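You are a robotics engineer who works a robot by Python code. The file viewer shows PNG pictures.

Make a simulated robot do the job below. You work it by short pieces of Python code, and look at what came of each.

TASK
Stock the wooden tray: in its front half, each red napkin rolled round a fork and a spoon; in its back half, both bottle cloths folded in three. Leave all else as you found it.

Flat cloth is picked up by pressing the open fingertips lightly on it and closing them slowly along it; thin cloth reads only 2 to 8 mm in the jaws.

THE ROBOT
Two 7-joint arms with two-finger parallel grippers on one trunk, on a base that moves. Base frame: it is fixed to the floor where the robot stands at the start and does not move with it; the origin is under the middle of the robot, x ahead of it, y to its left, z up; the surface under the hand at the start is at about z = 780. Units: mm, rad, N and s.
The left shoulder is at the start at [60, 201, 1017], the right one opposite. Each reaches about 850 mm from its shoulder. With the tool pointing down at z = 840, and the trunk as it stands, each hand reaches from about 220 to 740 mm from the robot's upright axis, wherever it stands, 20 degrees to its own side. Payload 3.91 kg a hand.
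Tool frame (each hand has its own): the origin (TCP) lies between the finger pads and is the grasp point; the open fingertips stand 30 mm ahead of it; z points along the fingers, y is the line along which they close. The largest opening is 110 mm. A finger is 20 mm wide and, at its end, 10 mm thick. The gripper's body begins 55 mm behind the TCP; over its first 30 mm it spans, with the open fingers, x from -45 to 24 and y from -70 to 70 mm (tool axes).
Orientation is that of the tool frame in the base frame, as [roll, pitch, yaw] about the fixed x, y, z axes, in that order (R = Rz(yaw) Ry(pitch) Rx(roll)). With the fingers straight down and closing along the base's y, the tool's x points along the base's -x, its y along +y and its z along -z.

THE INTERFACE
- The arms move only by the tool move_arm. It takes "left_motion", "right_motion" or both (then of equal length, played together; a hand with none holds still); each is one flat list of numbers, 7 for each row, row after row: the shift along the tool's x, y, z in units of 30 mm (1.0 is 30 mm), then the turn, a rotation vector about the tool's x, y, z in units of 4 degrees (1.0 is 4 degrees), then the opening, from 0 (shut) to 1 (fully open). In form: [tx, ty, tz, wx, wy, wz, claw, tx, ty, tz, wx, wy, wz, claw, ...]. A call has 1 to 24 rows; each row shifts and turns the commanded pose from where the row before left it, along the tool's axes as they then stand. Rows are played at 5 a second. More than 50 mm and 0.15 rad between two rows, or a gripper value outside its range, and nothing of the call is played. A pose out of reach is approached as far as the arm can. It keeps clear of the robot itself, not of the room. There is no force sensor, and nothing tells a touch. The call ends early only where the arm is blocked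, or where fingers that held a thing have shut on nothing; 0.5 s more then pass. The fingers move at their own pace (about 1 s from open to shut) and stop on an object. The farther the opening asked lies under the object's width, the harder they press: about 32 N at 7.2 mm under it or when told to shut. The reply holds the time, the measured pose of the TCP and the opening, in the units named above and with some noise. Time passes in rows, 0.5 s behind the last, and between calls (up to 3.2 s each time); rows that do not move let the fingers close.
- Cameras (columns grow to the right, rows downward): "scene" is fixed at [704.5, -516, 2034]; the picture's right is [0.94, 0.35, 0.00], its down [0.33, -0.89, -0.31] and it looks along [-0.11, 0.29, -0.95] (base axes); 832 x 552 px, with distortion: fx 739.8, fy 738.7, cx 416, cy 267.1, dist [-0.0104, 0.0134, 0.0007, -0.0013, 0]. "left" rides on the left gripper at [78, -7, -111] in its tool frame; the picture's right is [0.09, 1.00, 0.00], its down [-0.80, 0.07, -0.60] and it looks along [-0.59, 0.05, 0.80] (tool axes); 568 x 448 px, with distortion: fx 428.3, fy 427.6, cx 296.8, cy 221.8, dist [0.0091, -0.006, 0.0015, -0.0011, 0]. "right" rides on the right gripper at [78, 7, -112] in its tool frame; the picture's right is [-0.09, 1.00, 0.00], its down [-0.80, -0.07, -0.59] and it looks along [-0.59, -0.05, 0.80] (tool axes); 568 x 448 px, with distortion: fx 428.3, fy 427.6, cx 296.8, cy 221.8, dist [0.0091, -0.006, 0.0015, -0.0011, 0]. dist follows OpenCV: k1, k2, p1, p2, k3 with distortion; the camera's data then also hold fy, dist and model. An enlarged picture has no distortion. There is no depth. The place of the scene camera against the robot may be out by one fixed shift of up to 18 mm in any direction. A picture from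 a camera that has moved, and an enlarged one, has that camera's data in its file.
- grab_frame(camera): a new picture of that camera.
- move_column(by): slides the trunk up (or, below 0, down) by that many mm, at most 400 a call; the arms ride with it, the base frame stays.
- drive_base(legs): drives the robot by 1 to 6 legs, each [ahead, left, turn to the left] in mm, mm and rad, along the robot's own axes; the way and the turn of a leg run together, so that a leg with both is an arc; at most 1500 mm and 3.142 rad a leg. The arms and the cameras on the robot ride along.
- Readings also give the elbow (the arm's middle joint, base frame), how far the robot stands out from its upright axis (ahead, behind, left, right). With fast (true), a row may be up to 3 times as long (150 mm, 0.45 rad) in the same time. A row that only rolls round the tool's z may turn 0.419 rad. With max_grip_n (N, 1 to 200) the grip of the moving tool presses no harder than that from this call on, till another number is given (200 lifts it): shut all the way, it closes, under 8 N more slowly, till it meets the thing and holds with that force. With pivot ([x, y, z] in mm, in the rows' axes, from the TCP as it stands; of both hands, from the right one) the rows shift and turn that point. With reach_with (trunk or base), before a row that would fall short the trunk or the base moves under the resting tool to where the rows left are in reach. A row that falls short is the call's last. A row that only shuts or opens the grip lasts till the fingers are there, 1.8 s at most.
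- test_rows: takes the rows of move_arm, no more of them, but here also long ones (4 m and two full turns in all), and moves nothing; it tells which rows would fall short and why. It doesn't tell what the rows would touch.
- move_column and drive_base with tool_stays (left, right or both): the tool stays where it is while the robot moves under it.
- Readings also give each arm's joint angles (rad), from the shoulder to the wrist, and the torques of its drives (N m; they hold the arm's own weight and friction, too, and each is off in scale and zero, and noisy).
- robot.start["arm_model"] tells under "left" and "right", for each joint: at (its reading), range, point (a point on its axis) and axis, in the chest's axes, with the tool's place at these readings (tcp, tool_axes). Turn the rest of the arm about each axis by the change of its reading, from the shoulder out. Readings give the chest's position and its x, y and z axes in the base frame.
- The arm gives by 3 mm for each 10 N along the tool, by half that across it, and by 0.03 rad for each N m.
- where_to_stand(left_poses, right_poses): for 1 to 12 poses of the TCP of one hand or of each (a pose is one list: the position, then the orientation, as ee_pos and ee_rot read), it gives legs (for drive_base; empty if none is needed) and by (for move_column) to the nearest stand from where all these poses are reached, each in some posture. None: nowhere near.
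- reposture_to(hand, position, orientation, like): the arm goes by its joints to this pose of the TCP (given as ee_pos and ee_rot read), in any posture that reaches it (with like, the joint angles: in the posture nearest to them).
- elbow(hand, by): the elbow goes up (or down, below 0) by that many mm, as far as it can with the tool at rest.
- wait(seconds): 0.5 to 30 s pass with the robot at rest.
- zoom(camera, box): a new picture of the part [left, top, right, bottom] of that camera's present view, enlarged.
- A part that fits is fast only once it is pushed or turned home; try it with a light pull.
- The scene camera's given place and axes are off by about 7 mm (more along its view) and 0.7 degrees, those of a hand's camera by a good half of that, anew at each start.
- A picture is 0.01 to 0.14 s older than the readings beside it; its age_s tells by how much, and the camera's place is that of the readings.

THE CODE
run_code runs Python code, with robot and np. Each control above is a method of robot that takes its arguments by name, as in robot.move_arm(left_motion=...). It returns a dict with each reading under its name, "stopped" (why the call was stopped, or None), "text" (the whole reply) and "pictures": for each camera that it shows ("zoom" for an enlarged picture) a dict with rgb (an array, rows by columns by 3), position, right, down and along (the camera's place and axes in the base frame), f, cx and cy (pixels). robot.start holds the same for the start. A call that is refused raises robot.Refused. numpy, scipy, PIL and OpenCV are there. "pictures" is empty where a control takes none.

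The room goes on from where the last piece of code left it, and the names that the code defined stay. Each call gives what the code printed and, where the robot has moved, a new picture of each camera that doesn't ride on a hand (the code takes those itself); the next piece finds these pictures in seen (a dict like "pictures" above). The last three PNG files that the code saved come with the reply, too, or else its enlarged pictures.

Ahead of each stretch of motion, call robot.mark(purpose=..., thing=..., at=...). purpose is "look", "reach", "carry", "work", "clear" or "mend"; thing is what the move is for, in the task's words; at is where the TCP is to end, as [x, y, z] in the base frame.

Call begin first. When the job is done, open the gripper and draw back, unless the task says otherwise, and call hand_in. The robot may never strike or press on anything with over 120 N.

Request:
begin()

```text
The code runs in /workdir/runs/start0.
time_s: 0.0
left_ee_pos: [511.9, 47.9, 964.8]
left_ee_rot: [-3.142, -0.002, -3.14]
left_gripper_width: 110.0
left_joint angles: [-0.422, 0.724, -0.016, 1.389, -0.333, 1.192, 0.56]
left_joint torques: [-3.41, -17.18, 3.67, -4.04, -0.02, 0.0, 0.21]
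left_elbow: [264.0, 202.0, 1286.0]
right_ee_pos: [381.4, -337.8, 971.3]
right_ee_rot: [3.142, 0.0, -3.14]
right_gripper_width: 110.0
right_joint angles: [0.113, 0.141, -0.12, 1.885, -0.374, 1.061, -0.059]
right_joint torques: [-2.36, -7.98, 2.0, -5.19, 0.04, -0.06, 0.08]
right_elbow: [107.0, -321.0, 1329.0]
trunk travel left (down, up): [-461.0, 129.0]
robot x, y, heading: [4.0, 1.3, 0.002]
stands out: [560.0, 290.0, 290.0, 410.0]
chest position: [1.8, -0.7, 1016.6]
chest axes: [[1.0, 0.0, -0.0018], [0.0, 1.0, 0.0007], [0.0018, -0.0007, 1.0]]
at 0 s; pictures: scene
```

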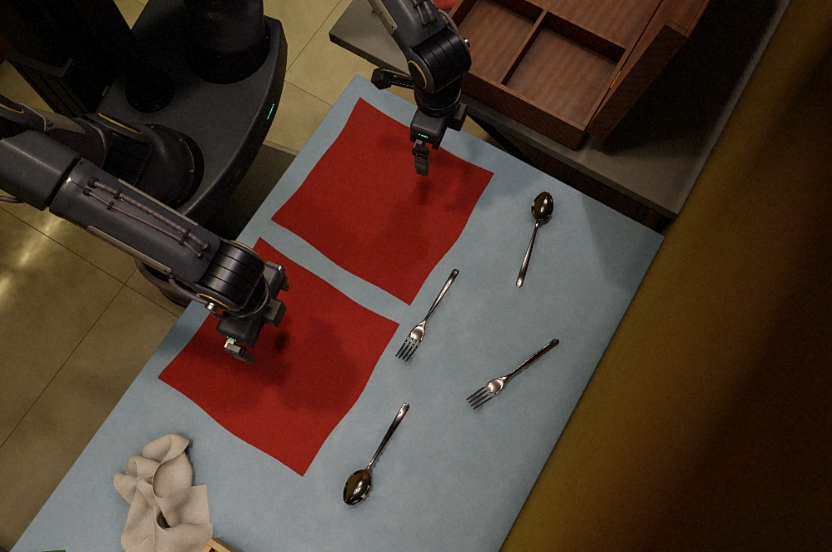

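```python
from PIL import Image
import json
print({k:v for k,v in robot.start.items() if k not in ('pictures','text')})
def save(p,name,scale=1):
    im=Image.fromarray(p['rgb'].astype(np.uint8))
    if scale!=1: im=im.resize((int(im.width*scale),int(im.height*scale)),Image.LANCZOS)
    im.save(name)
P={}
for c in ['scene','left','right']:
    r=robot.grab_frame(camera=c)
    p=r['pictures'][c]; P[c]=p
    print(c,{k:v for k,v in p.items() if k!='rgb'})
    save(p,c+'.png',2)
```

```text
{'stopped': None, 'time_s': 0.0, 'left_ee_pos': [511.9, 47.9, 964.8], 'left_ee_rot': [-3.142, -0.002, -3.14], 'left_gripper_width': 110.0, 'left_joint angles': [-0.422, 0.724, -0.016, 1.389, -0.333, 1.192, 0.56], 'left_joint torques': [-3.41, -17.18, 3.67, -4.04, -0.02, 0.0, 0.21], 'left_elbow': [264.0, 202.0, 1286.0], 'right_ee_pos': [381.4, -337.8, 971.3], 'right_ee_rot': [3.142, 0.0, -3.14], 'right_gripper_width': 110.0, 'right_joint angles': [0.113, 0.141, -0.12, 1.885, -0.374, 1.061, -0.059], 'right_joint torques': [-2.36, -7.98, 2.0, -5.19, 0.04, -0.06, 0.08], 'right_elbow': [107.0, -321.0, 1329.0], 'trunk travel left (down, up)': [-461.0, 129.0], 'robot x, y, heading': [4.0, 1.3, 0.002], 'stands out': [560.0, 290.0, 290.0, 410.0], 'chest position': [1.8, -0.7, 1016.6], 'chest axes': [[1.0, 0.0, -0.0018], [0.0, 1.0, 0.0007], [0.0018, -0.0007, 1.0]], 'arm_model': {'left': {'at': [-0.42185, 0.72344, -0.01658, 1.38963, -0.33406, 1.19154, 0.55973], 'range': [[-2.25147, 2.25147], [-1.46608, 2.05949], [-2.56563, 2.56563], [0.03491, 2.6529], [-2.86234, 2.86234], [-2.00713, 2.00713], [-3.00197, 3.00197]], 'point': [[58.4, 146.8, -151.0], [58.2, 202.1, 0.2], [119.3, 202.4, 81.1], [261.8, 203.1, 269.9], [340.6, 153.9, 233.2], [507.9, 49.4, 155.2], [508.1, 49.3, 85.2]], 'axis': [[-0.0017, 0.3436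, 0.9391], [0.41, 0.8568, -0.3127], [-0.6026, -0.0029, -0.7981], [0.3987, 0.8652, -0.3042], [-0.7886, 0.4927, 0.3679], [0.5301, 0.8479, 0.0008], [-0.0027, 0.0007, 1.0]], 'slides': [False, False, False, False, False, False, False], 'tcp': [508.4, 49.2, -49.8], 'tool_axes': [[-1.0, -0.001, -0.0027], [-0.001, 1.0, -0.0007], [0.0027, -0.0007, -1.0]]}, 'right': {'at': [0.11327, 0.14172, -0.12078, 1.88583, -0.37298, 1.06133, -0.05899], 'range': [[-2.25147, 2.25147], [-1.46608, 2.05949], [-2.56563, 2.56563], [0.03491, 2.6529], [-2.86234, 2.86234], [-2.00713, 2.00713], [-3.00197, 3.00197]], 'point': [[58.4, -145.6, -150.8], [58.2, -200.7, 0.5], [72.2, -236.6, 94.3], [105.0, -320.3, 313.1], [192.2, -325.4, 264.7], [377.4, -336.2, 161.7], [377.6, -336.3, 91.7]], 'axis': [[0.0017, 0.3422, -0.9396], [0.1124, 0.9336, 0.3403], [0.1386, -0.3538, 0.925], [0.2301, 0.92, 0.3174], [0.8729, -0.0509, -0.4853], [0.0575, 0.9983, -0.0013], [0.0027, -0.0015, -1.0]], 'slides': [False, False, False, False, False, False, False], 'tcp': [377.9, -336.5, -43.3], 'tool_axes': [[-1.0, -0.0014, -0.0027], [-0.0014, 1.0, -0.0015], [0.0027, -0.0015, -1.0]]}}}
scene {'position': array([ 704.5, -516. , 2034. ]), 'right': array([0.9363, 0.3512, 0.    ]), 'down': array([ 0.3341, -0.8906, -0.3085]), 'along': array([-0.1084,  0.2889, -0.9512]), 'f': 739.8, 'cx': 416.0, 'cy': 267.1, 'fy': 738.7, 'dist': array([-0.0104,  0.0134,  0.0007, -0.0013,  0.    ]), 'model': 'radial', 'age_s': 0.117}
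left {'position': array([ 433.5,   40.9, 1076.6]), 'right': array([-8.87e-02,  9.96e-01,  3.00e-04]), 'down': array([0.8004, 0.0712, 0.5952]), 'along': array([ 0.5929,  0.0531, -0.8036]), 'f': 428.3, 'cx': 296.8, 'cy': 221.8, 'fy': 427.6, 'dist': array([ 0.0091, -0.006 ,  0.0015, -0.0011,  0.    ]), 'model': 'radial', 'age_s': 0.104}
right {'position': array([ 302.2, -330.3, 1082.8]), 'right': array([ 8.700e-02,  9.962e-01, -4.000e-04]), 'down': array([ 0.8005, -0.0697,  0.5953]), 'along': array([ 0.5931, -0.0521, -0.8035]), 'f': 428.3, 'cx': 296.8, 'cy': 221.8, 'fy': 427.6, 'dist': array([ 0.0091, -0.006 ,  0.0015, -0.0011,  0.    ]), 'model': 'radial', 'age_s': 0.103}
at 0 s; pictures: scene.png, left.png, right.png
```

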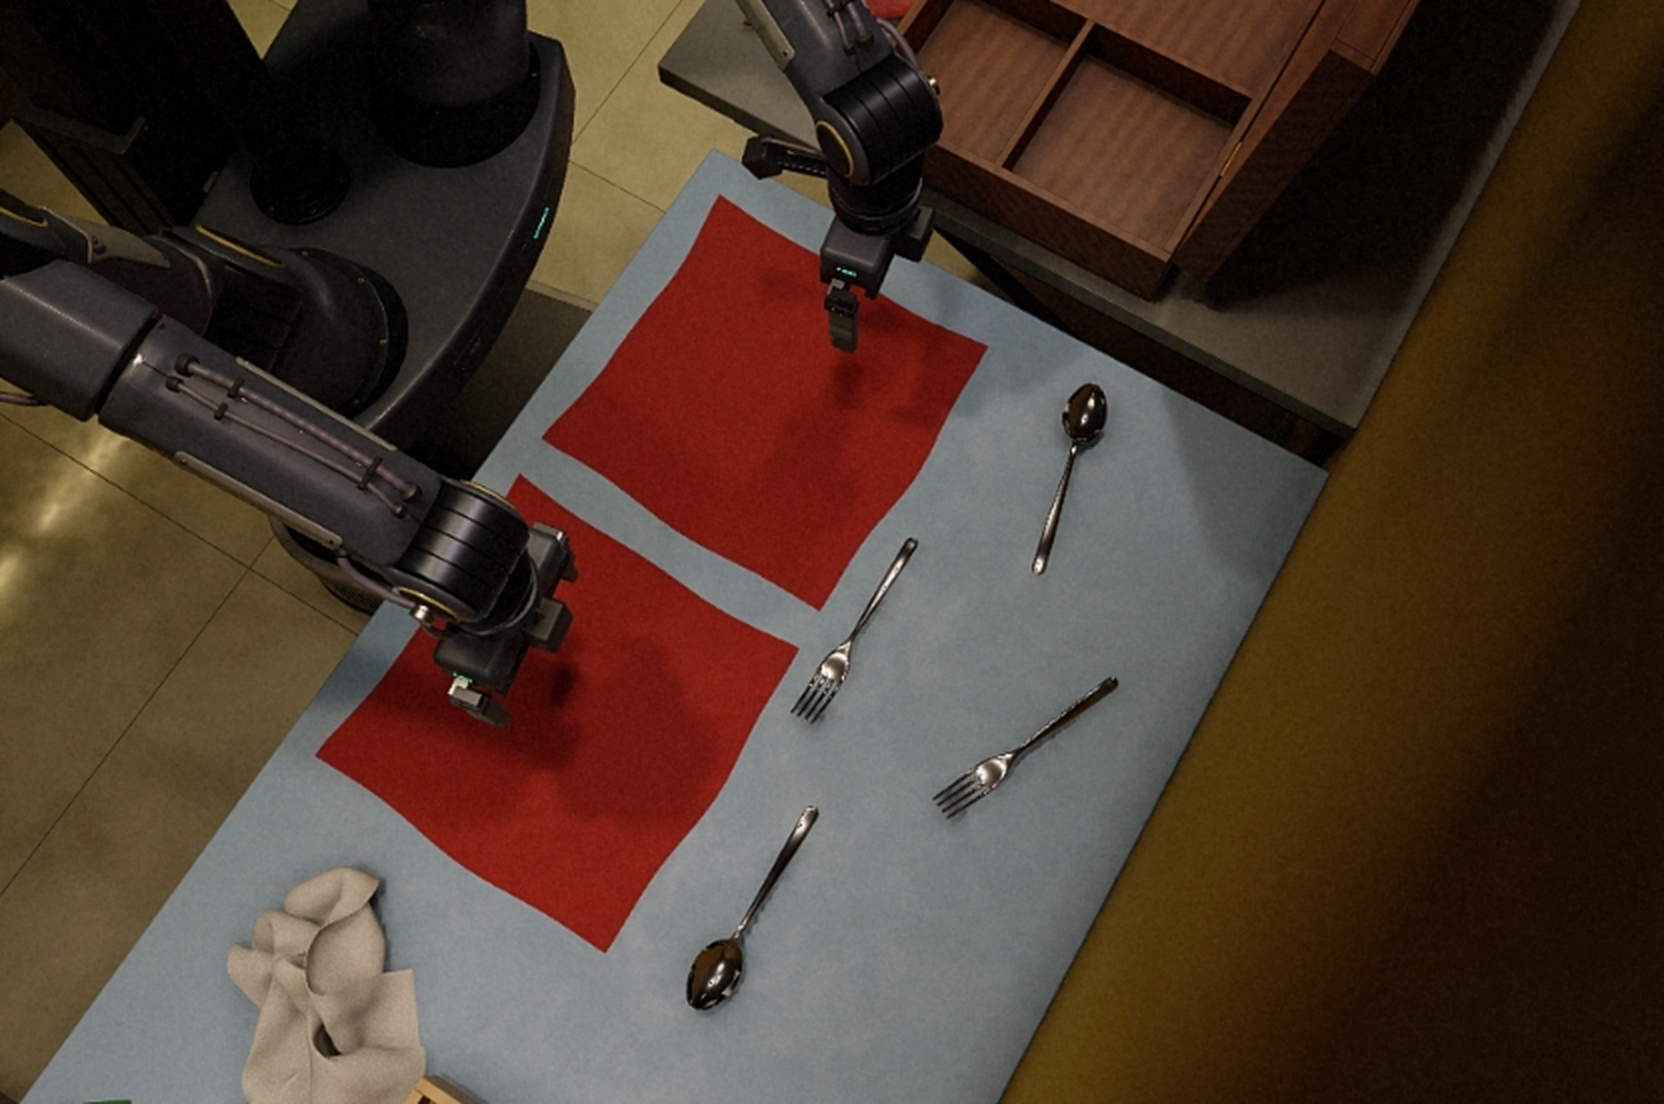

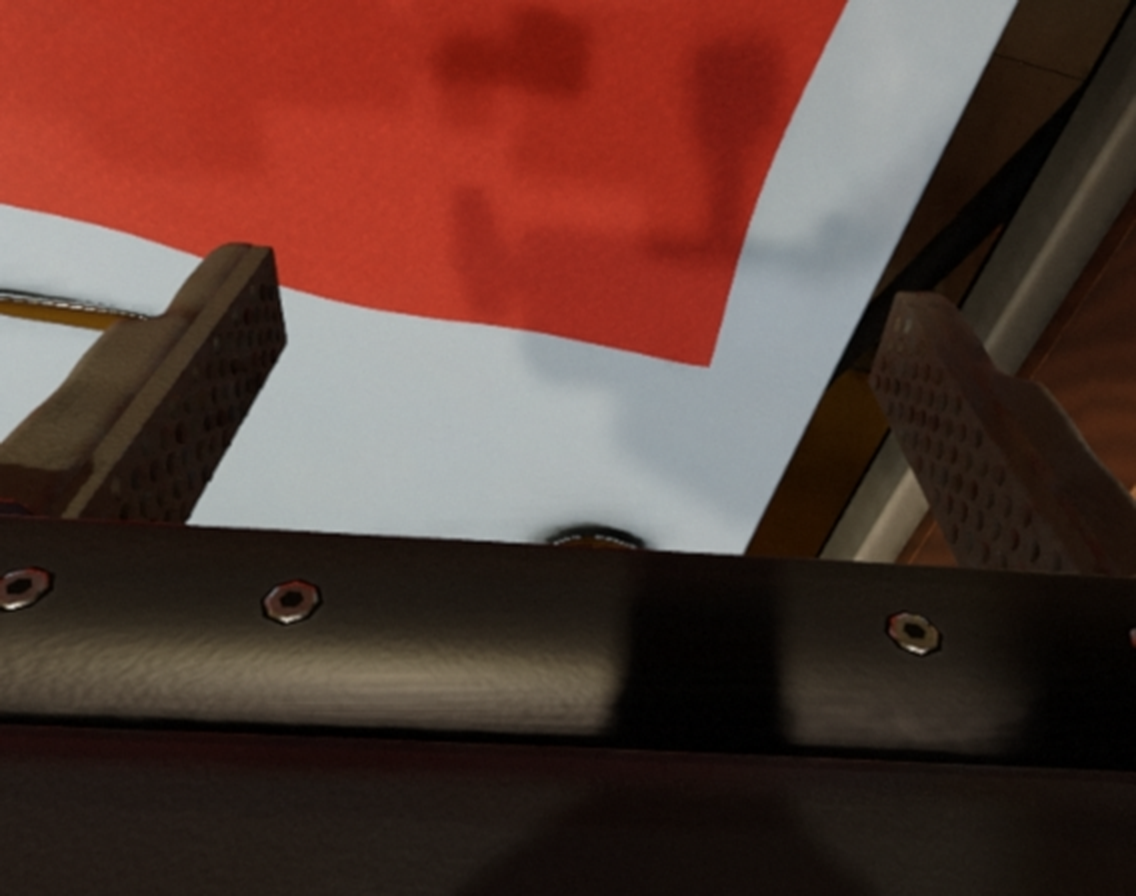

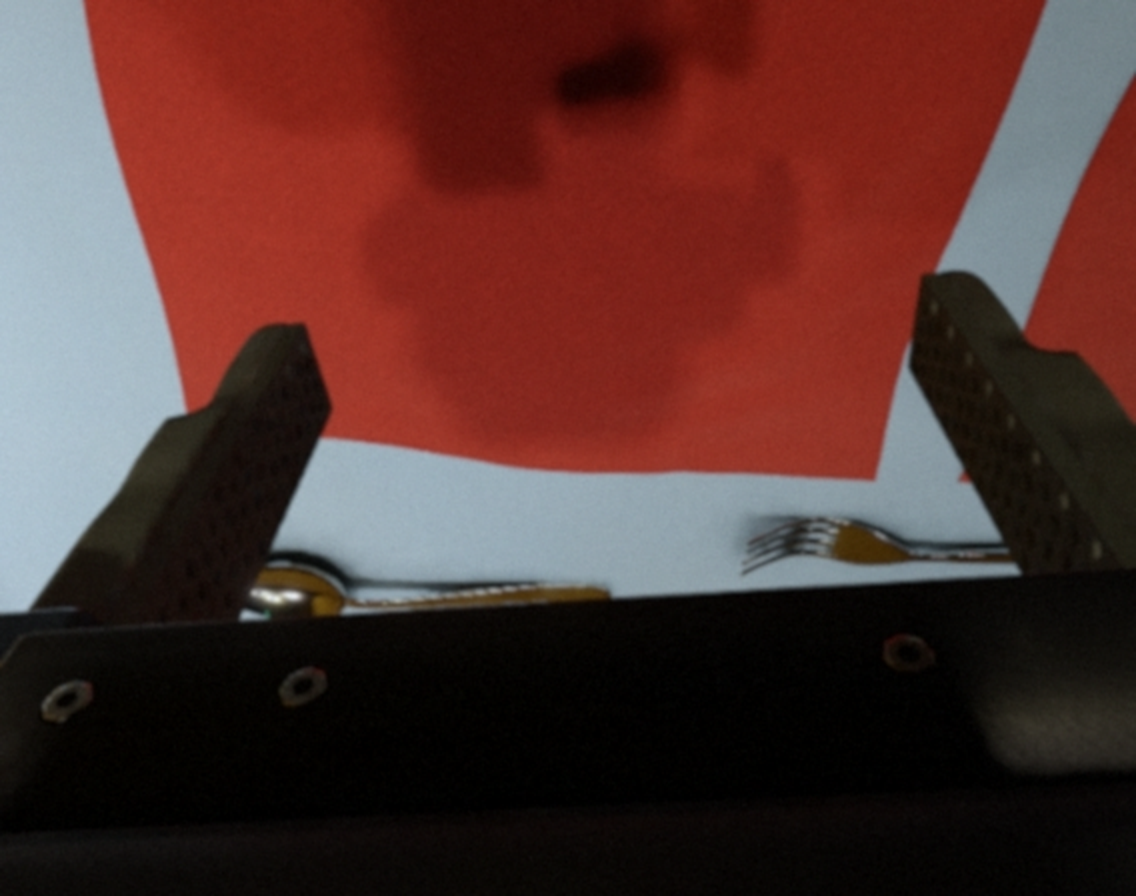

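```python
import cv2
from scipy.spatial.transform import Rotation as Rot
from PIL import ImageDraw
def camK(p):
    K=np.array([[p['f'],0,p['cx']],[0,p.get('fy',p['f']),p['cy']],[0,0,1.]])
    d=np.array(p.get('dist',np.zeros(5)),float) if p.get('dist') is not None else np.zeros(5)
    R=np.array([p['right'],p['down'],p['along']],float)
    return K,d,R,np.array(p['position'],float)
def proj(p,X):
    K,d,R,C=camK(p); X=np.atleast_2d(np.array(X,float))
    Y=(X-C)@R.T
    x=Y[:,0]/Y[:,2]; y=Y[:,1]/Y[:,2]
    r2=x*x+y*y
    k=1+d[0]*r2+d[1]*r2**2+d[4]*r2**3
    xd=x*k+2*d[2]*x*y+d[3]*(r2+2*x*x); yd=y*k+d[2]*(r2+2*y*y)+2*d[3]*x*y
    uv=np.stack([K[0,0]*xd+K[0,2],K[1,1]*yd+K[1,2]],1)
    uv[(Y[:,2]<=1)|(r2>1.5)]=-1e4
    return uv
def ray(p,uv):
    K,d,R,C=camK(p); uv=np.atleast_2d(np.array(uv,float))
    n=cv2.undistortPoints(uv.reshape(-1,1,2),K,d).reshape(-1,2)
    D=np.c_[n,np.ones(len(n))]@np.linalg.inv(R).T
    return C,D/np.linalg.norm(D,axis=1)[:,None]
def unproj(p,uv,z=780):
    C,D=ray(p,uv); t=(z-C[2])/D[:,2]
    return C+D*t[:,None]
def ortho(p,xr,yr,z=780,s=1.0,name=None,grid=50,gain=1.0):
    # picture: up=+x, left=+y
    xs=np.arange(xr[1],xr[0],-1/s); ys=np.arange(yr[1],yr[0],-1/s)
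    YY,XX=np.meshgrid(ys,xs)
    uv=proj(p,np.c_[XX.ravel(),YY.ravel(),np.full(XX.size,z)]).astype(np.float32)
    im=cv2.remap(p['rgb'].astype(np.uint8),uv[:,0].reshape(XX.shape),uv[:,1].reshape(XX.shape),cv2.INTER_CUBIC)
    if gain!=1: im=np.clip(255*(im/255.)**(1/gain),0,255).astype(np.uint8)
    I=Image.fromarray(im)
    if grid:
        d=ImageDraw.Draw(I,'RGBA')
        for x in range(int(np.ceil(xr[0]/grid))*grid,int(xr[1])+1,grid):
            v=(xr[1]-x)*s; d.line([(0,v),(I.width,v)],fill=(0,255,255,60)); d.text((2,v-11),str(x),fill=(255,255,0,255))
        for y in range(int(np.ceil(yr[0]/grid))*grid,int(yr[1])+1,grid):
            u=(yr[1]-y)*s; d.line([(u,0),(u,I.height)],fill=(0,255,255,60)); d.text((u+2,2),str(y),fill=(255,255,0,255))
    if name: I.save(name)
    return I
ortho(P['scene'],(100,1100),(-900,600),name='o.png',gain=1.3)
```

```text
at 0 s; pictures: o.png
```

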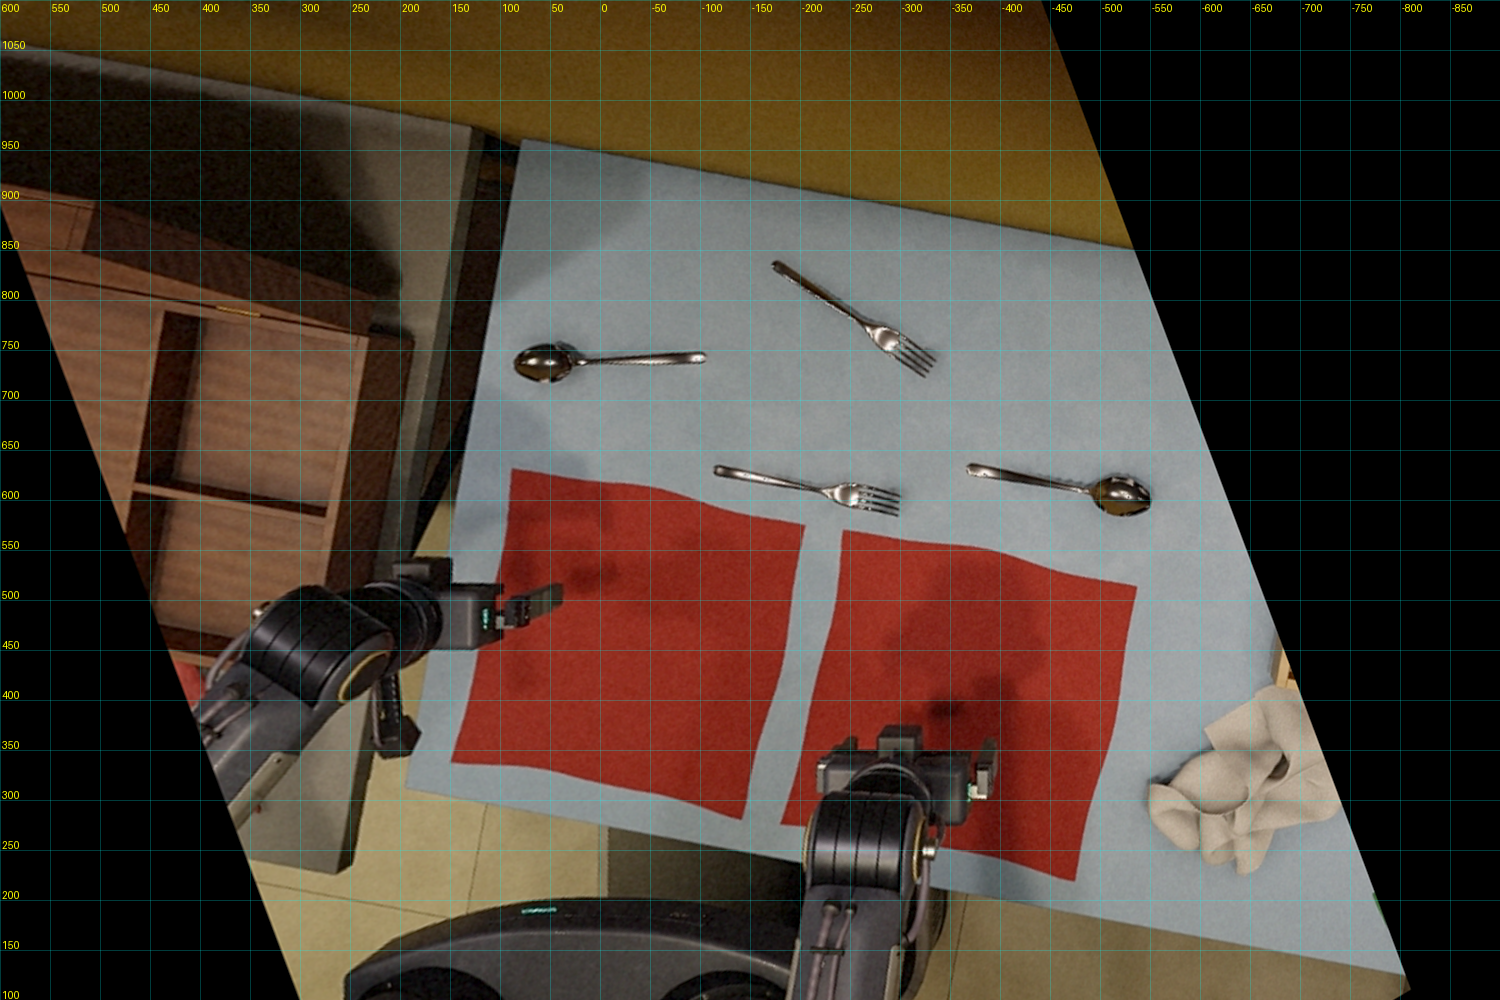

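```python
r=robot.zoom(camera='scene',box=[0,400,280,552]); z=r['pictures']['zoom']; print({k:v for k,v in z.items() if k!='rgb'},z['rgb'].shape); save(z,'z1.png')
r=robot.zoom(camera='scene',box=[330,0,730,220]); z=r['pictures']['zoom']; save(z,'z2.png')
r=robot.zoom(camera='scene',box=[320,240,600,520]); z=r['pictures']['zoom']; save(z,'z3.png')
```

```text
{'position': array([ 704.5, -516. , 2034. ]), 'right': array([0.9363, 0.3512, 0.    ]), 'down': array([ 0.3341, -0.8906, -0.3085]), 'along': array([-0.1084,  0.2889, -0.9512]), 'f': 2199.1, 'cx': 1235.9, 'cy': -302.3, 'age_s': 0.117} (550, 832, 3)
at 0 s; pictures: z1.png, z2.png, z3.png
```

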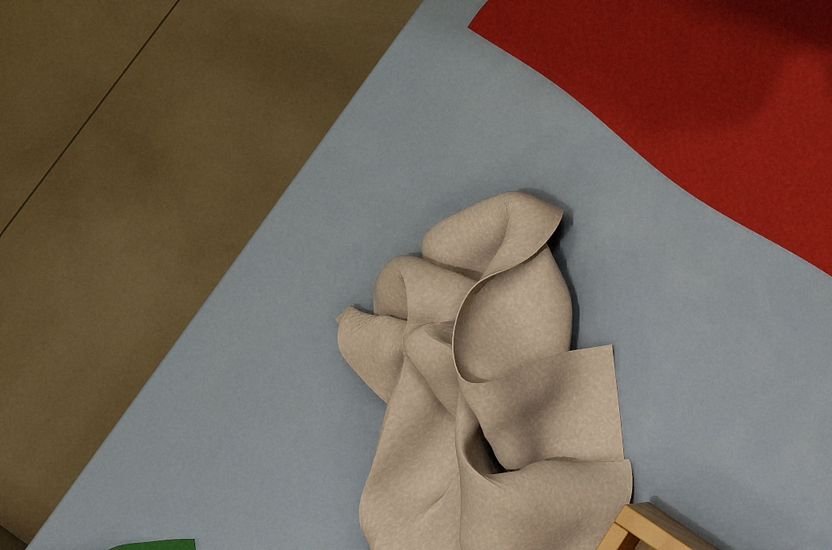

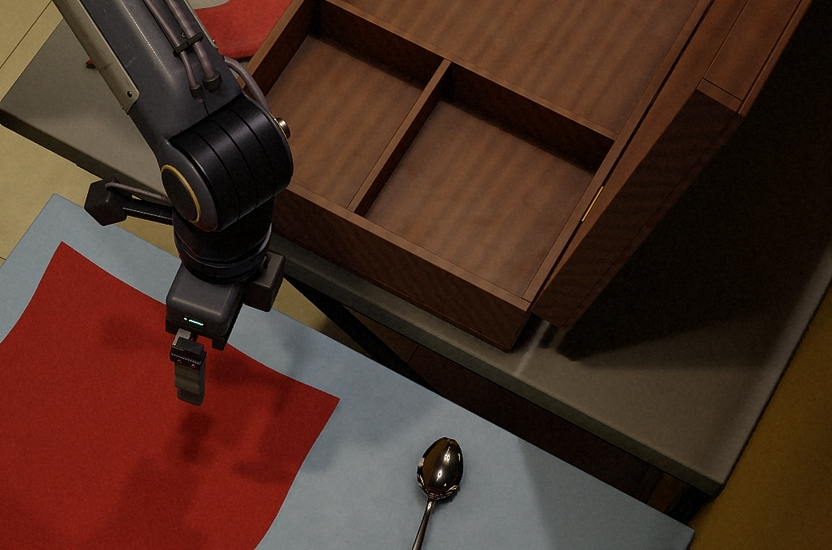

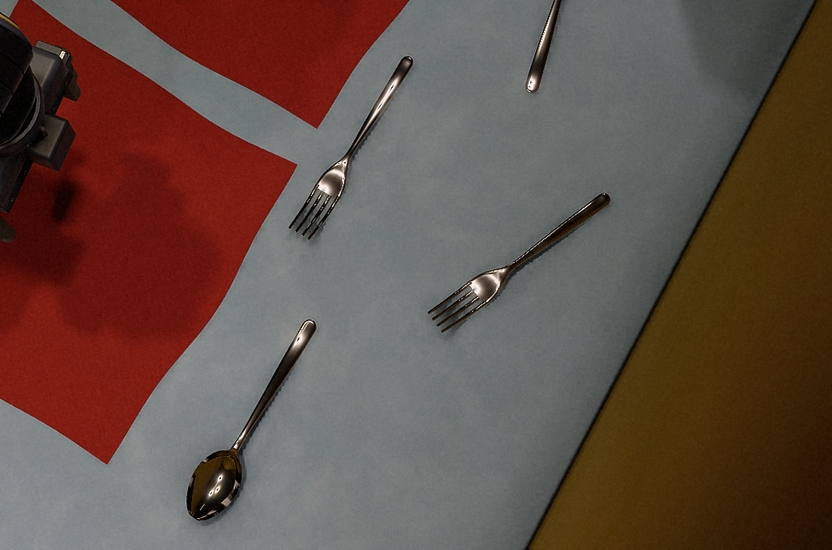

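```python
from scipy.spatial.transform import Slerp
R0=np.array([[-1.,0,0],[0,1,0],[0,0,-1]])
def Rz(a): return Rot.from_euler('z',a,degrees=True).as_matrix()
def Ry(a): return Rot.from_euler('y',a,degrees=True).as_matrix()
def Rx(a): return Rot.from_euler('x',a,degrees=True).as_matrix()
def ori(yaw=0,tilt=0,side=0):
    # tilt>0: fingers lean ahead (along yaw); side>0: fingers lean to the left of it
    return Rz(yaw)@Ry(-tilt)@Rx(side)@R0
def eul(R): return list(Rot.from_matrix(R).as_euler('xyz'))
S={}   # last readings
CMD={} # commanded pose: pos,R,opening(mm)
def upd(r):
    for k,v in r.items():
        if k not in('pictures',): S[k]=v
def meas(h): return np.array(S[h+'_ee_pos'],float),Rot.from_euler('xyz',S[h+'_ee_rot']).as_matrix()
def sync(h,op=None):
    p,R=meas(h); CMD[h]=[p,R,CMD[h][2] if (h in CMD and op is None) else op]
upd(robot.start); sync('left',110); sync('right',110)
def seg(a,b,n,ease=True):
    out=[]; rv=Rot.from_matrix(a[1].T@b[1]).as_rotvec()
    for i in range(1,n+1):
        t=i/n
        if ease: t=0.5*t+0.5*(3*t*t-2*t**3)
        out.append([a[0]+(np.array(b[0],float)-a[0])*t,a[1]@Rot.from_rotvec(rv*t).as_matrix(),a[2]+(b[2]-a[2])*i/n])
    return out
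def nsteps(a,b,v=38,w=0.115):
    d=np.linalg.norm(np.array(b[0],float)-a[0]); an=Rot.from_matrix(a[1].T@b[1]).magnitude()
    return max(1,int(np.ceil(max(d/v,an/w))))
def path(h,wps,start=None):
    # wps: (pos,R,open,[v or n])
    a=start or CMD[h]; out=[]
    for w in wps:
        b=[a[0] if w[0] is None else np.array(w[0],float),a[1] if w[1] is None else w[1],a[2] if w[2] is None else w[2]]
        o=w[3] if len(w)>3 else {}
        n=o.get('n') or nsteps(a,b,o.get('v',38),o.get('w',0.115))
        out+=seg(a,b,n,o.get('ease',True)); a=b
    return out
def torows(a,poses):
    rows=[]
    for b in poses:
        t=a[1].T@(b[0]-a[0])/30; w=Rot.from_matrix(a[1].T@b[1]).as_rotvec()/np.radians(4)
        rows+= [float(x) for x in t]+[float(x) for x in w]+[float(np.clip(b[2]/110,0,1))]; a=b
    return rows
def status():
    for h in('left','right'):
        p,R=meas(h); print(h,p,'err',np.round(p-CMD[h][0],1),'rot err',np.round(np.degrees(Rot.from_matrix(R@CMD[h][1].T).as_rotvec()),1),'open',S[h+'_gripper_width'],'q',S[h+'_joint angles'])
def play(left=None,right=None,quiet=False,**kw):
    L={'left':left,'right':right}; L={h:list(v) for h,v in L.items() if v}
    n=max(len(v) for v in L.values())
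    for v in L.values(): v+= [v[-1]]*(n-len(v))
    k=int(np.ceil(n/24)); m=int(np.ceil(n/k))
    for i in range(0,n,m):
        args={h+'_motion':torows(CMD[h],v[i:i+m]) for h,v in L.items()}
        r=robot.move_arm(**args,**kw); upd(r)
        for h,v in L.items(): CMD[h]=list(v[i:i+m][-1])
        if r['stopped']:
            print('STOPPED',r['stopped']); print(r['text'][:600]); status(); return r
    if not quiet: status()
    return r
def test(left=None,right=None):
    args={h+'_motion':torows(CMD[h],v) for h,v in (('left',left),('right',right)) if v}
    r=robot.test_rows(**args); return r['text']
def grab(c,name=None,scale=2,rot=True):
    p=robot.grab_frame(camera=c)['pictures'][c]
    if name:
        im=Image.fromarray(p['rgb'].astype(np.uint8)); 
        im=im.resize((im.width*scale,im.height*scale),Image.LANCZOS); im.save(name)
    return p
for pos,R in [([330,-470,1230],ori(-90,15)),([330,-500,1200],ori(-85,15))]:
    pp=path('right',[(pos,R,110)]); print(len(pp)); print(test(right=pp))
```

```text
14
every row is in reach
14
every row is in reach
at 0 s; pictures: scene
```

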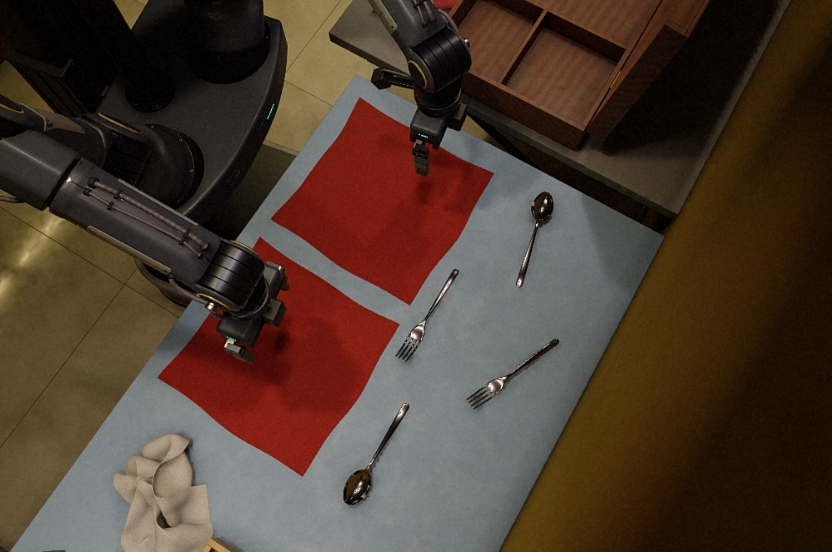

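```python
robot.mark(purpose='look',thing='wooden tray and bottle cloths',at=[340,-490,1220])
play(right=path('right',[([340,-490,1220],ori(-90,15),110)]))
pr=grab('right','r.png'); look1=pr
ortho(pr,(-150,950),(-1700,-400),name='o.png',gain=1.3)
```

```text
left [511.6  47.6 965.1] err [-0.3 -0.3  0.3] rot err [ 0.1  0.  -0. ] open 110.0 q [-0.422, 0.724, -0.016, 1.389, -0.333, 1.194, 0.56]
right [ 339.3 -488.8 1220.6] err [-0.7  1.2  0.6] rot err [-0.1  0.1  0.1] open 110.0 q [0.14, 0.002, -0.145, 1.175, -0.595, 1.737, 1.115]
at 4 s; pictures: scene, r.png, o.png
```

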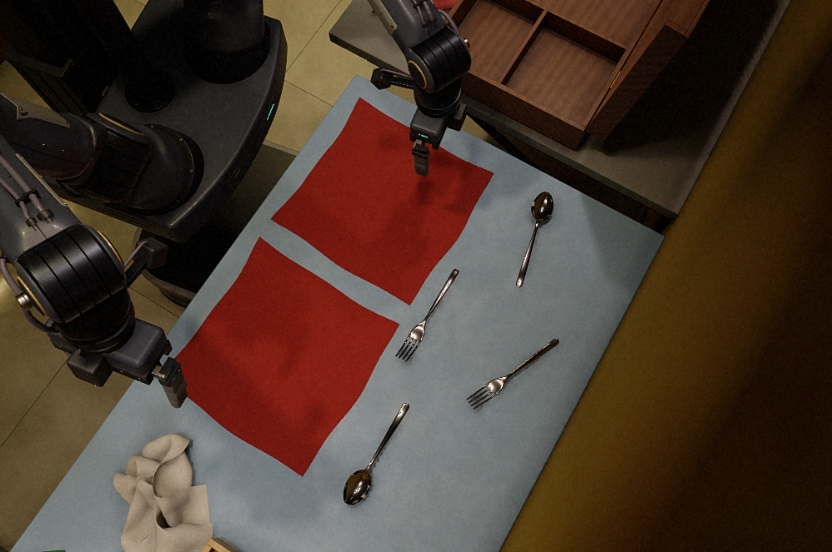

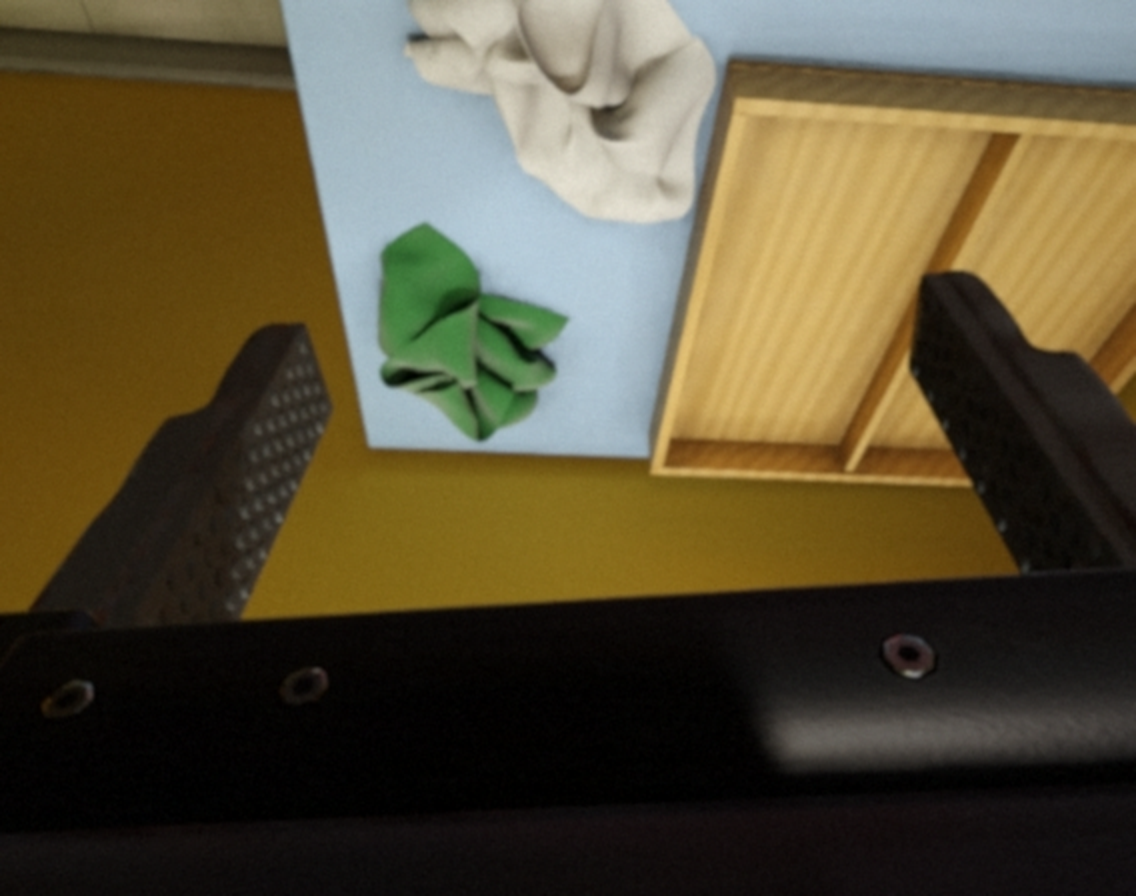

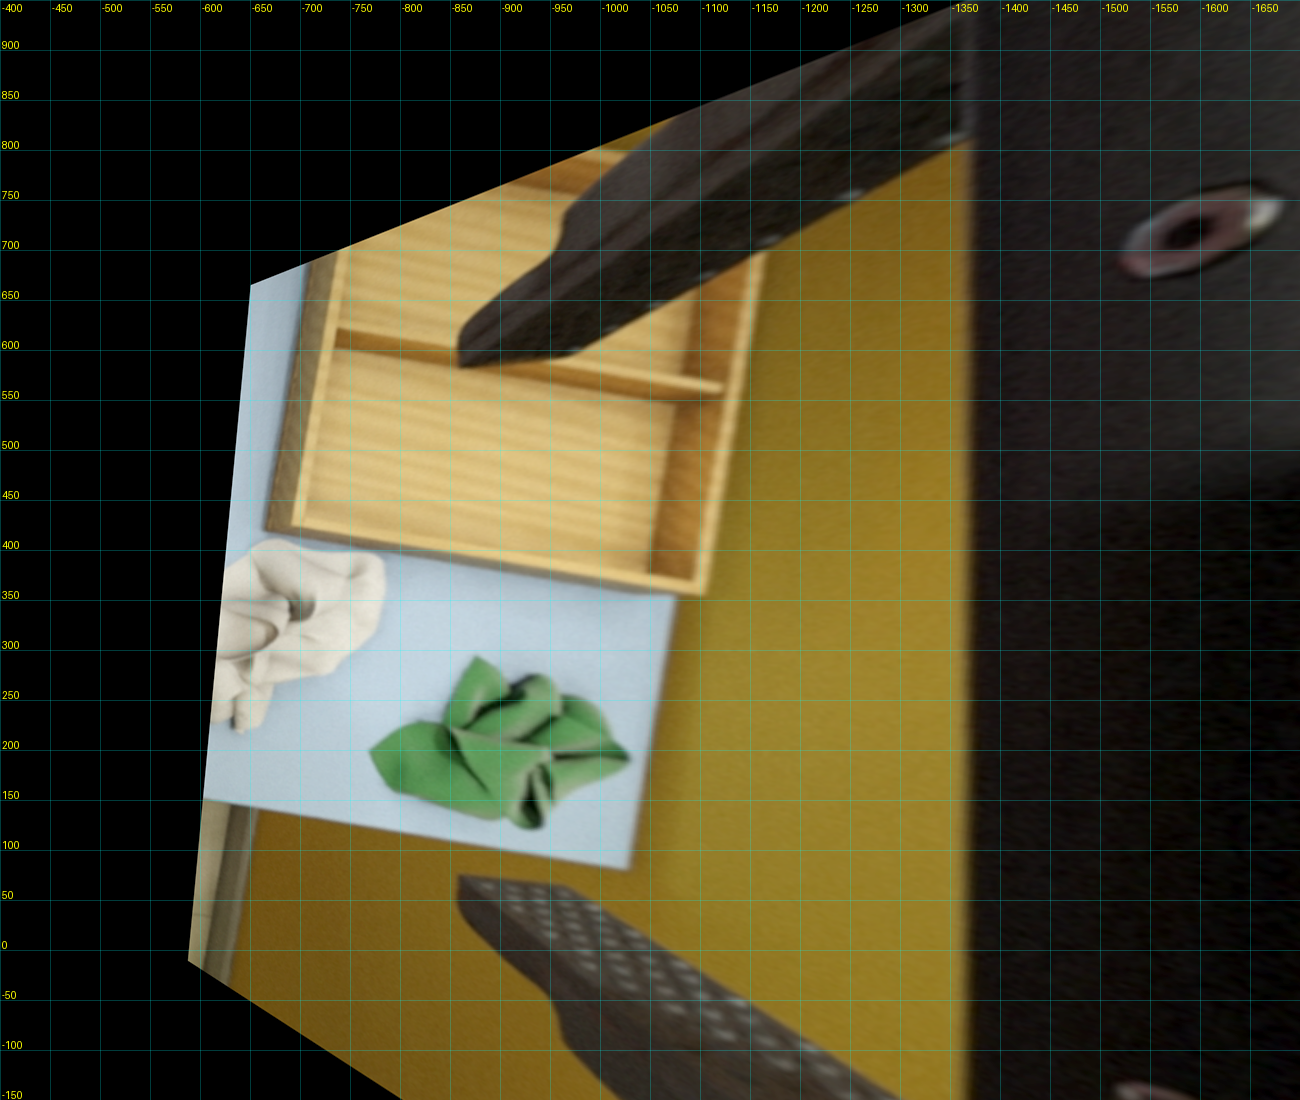

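```python
def zoom(c,box,name=None):
    z=robot.zoom(camera=c,box=[int(b) for b in box])['pictures']['zoom']
    if name: save(z,name)
    return z
zg=zoom('right',[170,100,310,230],'z1.png')
zc=zoom('right',[190,0,380,125],'z2.png')
zt=zoom('right',[300,10,568,260],'z3.png')
```

```text
at 4 s; pictures: z1.png, z2.png, z3.png
```

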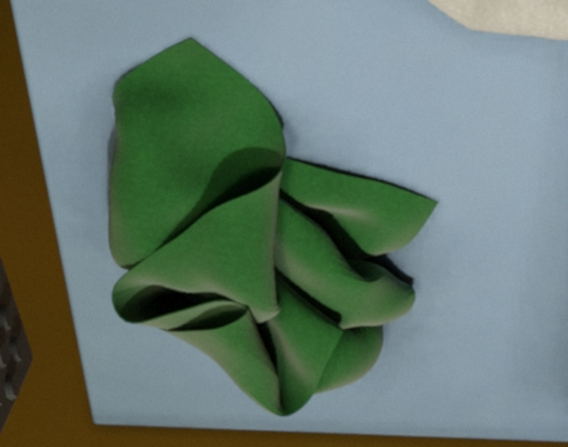

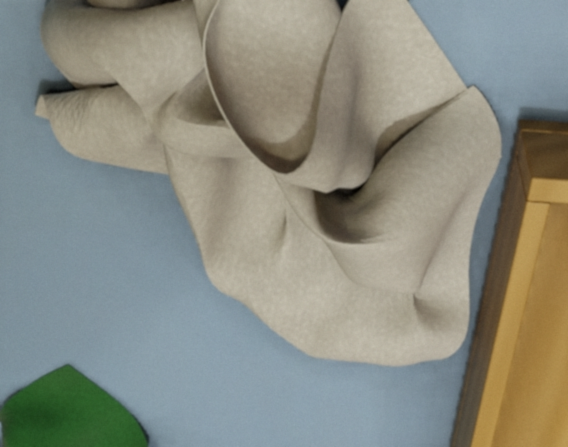

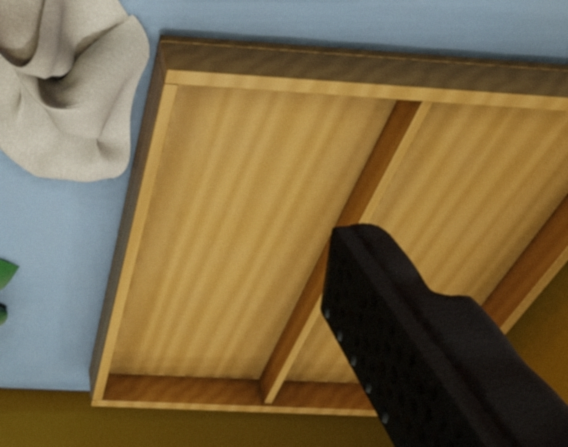

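```python
def bright(p,name,g=2.0):
    Image.fromarray((255*(p['rgb']/255.)**(1/g)).astype(np.uint8)).save(name)
z=zoom('scene',[0,0,480,320]); bright(z,'z1.png',2.2)
zt_=zt
# tray corners
for nm,uv in [('FL bottom',(160,38)),('FR bottom',(90,391))]:
    print(nm,unproj(zt,uv,780).round())
for zz in (810,815,820,825,830):
    print(zz,unproj(zt,[(166,70),(91,405),(568,98),(375,416),(503,335)],zz).round().tolist())
print('divider');
for zz in (810,815,820): print(zz,unproj(zt,[(423,102),(269,403)],zz).round().tolist())
for zz in (786,790): print(zz,unproj(zt,[(113,375),(260,379),(396,101),(482,306),(568,197)],zz).round().tolist())
print('table corners',unproj(look1,[(368/2,447/2),(282/2,2/2),(649/2,457/2)],780).round())
print(unproj(P['scene'],[(356.5,75),(663.5,236),(500,551),(11,551)],780).round())
```

```text
FL bottom [[ 420. -667.  780.]]
FR bottom [[  356. -1076.   780.]]
810 [[420.0, -674.0, 810.0], [356.0, -1063.0, 810.0], [715.0, -725.0, 810.0], [677.0, -1121.0, 810.0], [770.0, -992.0, 810.0]]
815 [[420.0, -671.0, 815.0], [356.0, -1056.0, 815.0], [711.0, -721.0, 815.0], [674.0, -1113.0, 815.0], [766.0, -986.0, 815.0]]
820 [[419.0, -668.0, 820.0], [356.0, -1049.0, 820.0], [707.0, -718.0, 820.0], [671.0, -1106.0, 820.0], [762.0, -980.0, 820.0]]
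825 [[418.0, -665.0, 825.0], [355.0, -1042.0, 825.0], [704.0, -714.0, 825.0], [667.0, -1099.0, 825.0], [757.0, -974.0, 825.0]]
830 [[417.0, -663.0, 830.0], [355.0, -1035.0, 830.0], [700.0, -711.0, 830.0], [664.0, -1091.0, 830.0], [753.0, -967.0, 830.0]]
divider
810 [[609.0, -718.0, 810.0], [552.0, -1082.0, 810.0]]
815 [[606.0, -714.0, 815.0], [550.0, -1074.0, 815.0]]
820 [[604.0, -711.0, 820.0], [548.0, -1067.0, 820.0]]
786 [[382.0, -1043.0, 786.0], [545.0, -1068.0, 786.0], [601.0, -731.0, 786.0], [752.0, -973.0, 786.0], [776.0, -840.0, 786.0]]
790 [[382.0, -1038.0, 790.0], [544.0, -1063.0, 790.0], [599.0, -728.0, 790.0], [749.0, -969.0, 790.0], [773.0, -836.0, 790.0]]
table corners [[   81. -1028.   780.]
 [  153.  -604.   780.]
 [  356. -1075.   780.]]
[[ 315.  193.  780.]
 [ 960.   78.  780.]
 [ 853. -532.  780.]
 [ 128. -803.  780.]]
at 4 s; pictures: z1.png
```

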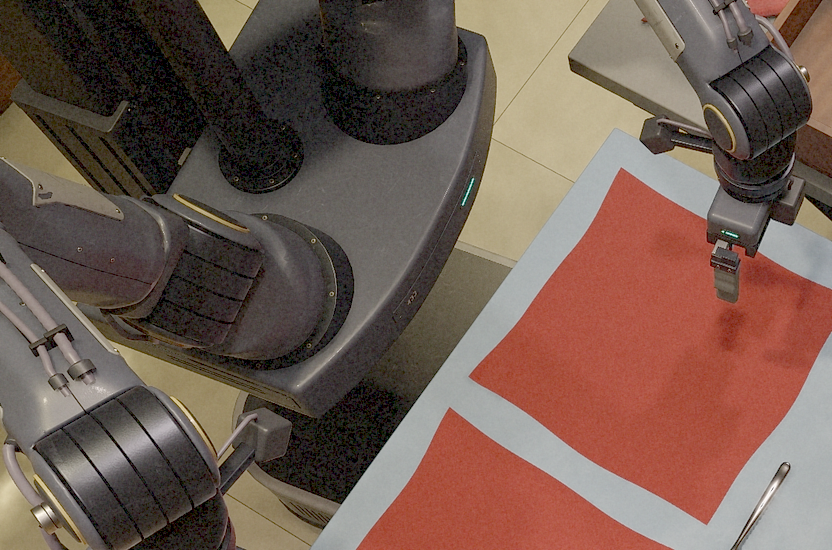

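```python
TH=-10.3
RT=Rz(TH)
def T2B(p): return np.array(p,float)@RT.T
def B2T(p): return np.array(p,float)@RT
def orthoT(p,ur,vr,z=780,s=1.0,name=None,grid=50,gain=1.0):
    q=dict(p)
    for k in('position','right','down','along'): q[k]=B2T(p[k])
    return ortho(q,ur,vr,z,s,name,grid,gain)
def unT(p,uv,z=780): return B2T(unproj(p,uv,z))
def zoomat(c,ptT,half,name=None,p=None):
    p=p or grab(c); uv=proj(p,T2B(ptT))[0]
    return zoom(c,[uv[0]-half,uv[1]-half*0.66,uv[0]+half,uv[1]+half*0.66] if c=='scene' else [uv[0]-half,uv[1]-half*.79,uv[0]+half,uv[1]+half*.79],name)
ps=grab('scene')
ims=[]
for c in [(723,130,785),(641,-95,785),(815,-105,785),(687,-345,785)]:
    z=zoomat('scene',c,90,p=ps)
    ims.append(orthoT(z,(c[0]-65,c[0]+65),(c[1]-115,c[1]+115),z=785,s=3.5,grid=20,gain=1.4))
W,H=ims[0].size
M=Image.new('RGB',(2*W,2*H))
for i,m in enumerate(ims): M.paste(m,((i%2)*W,(i//2)*H))
M.save('o.png')
z=zoom('left',[300,130,400,210],'z1.png')
orthoT(ps,(230,960),(-700,300),s=1.5,name='o2.png',gain=1.3)
```

```text
at 4 s; pictures: o.png, z1.png, o2.png
```

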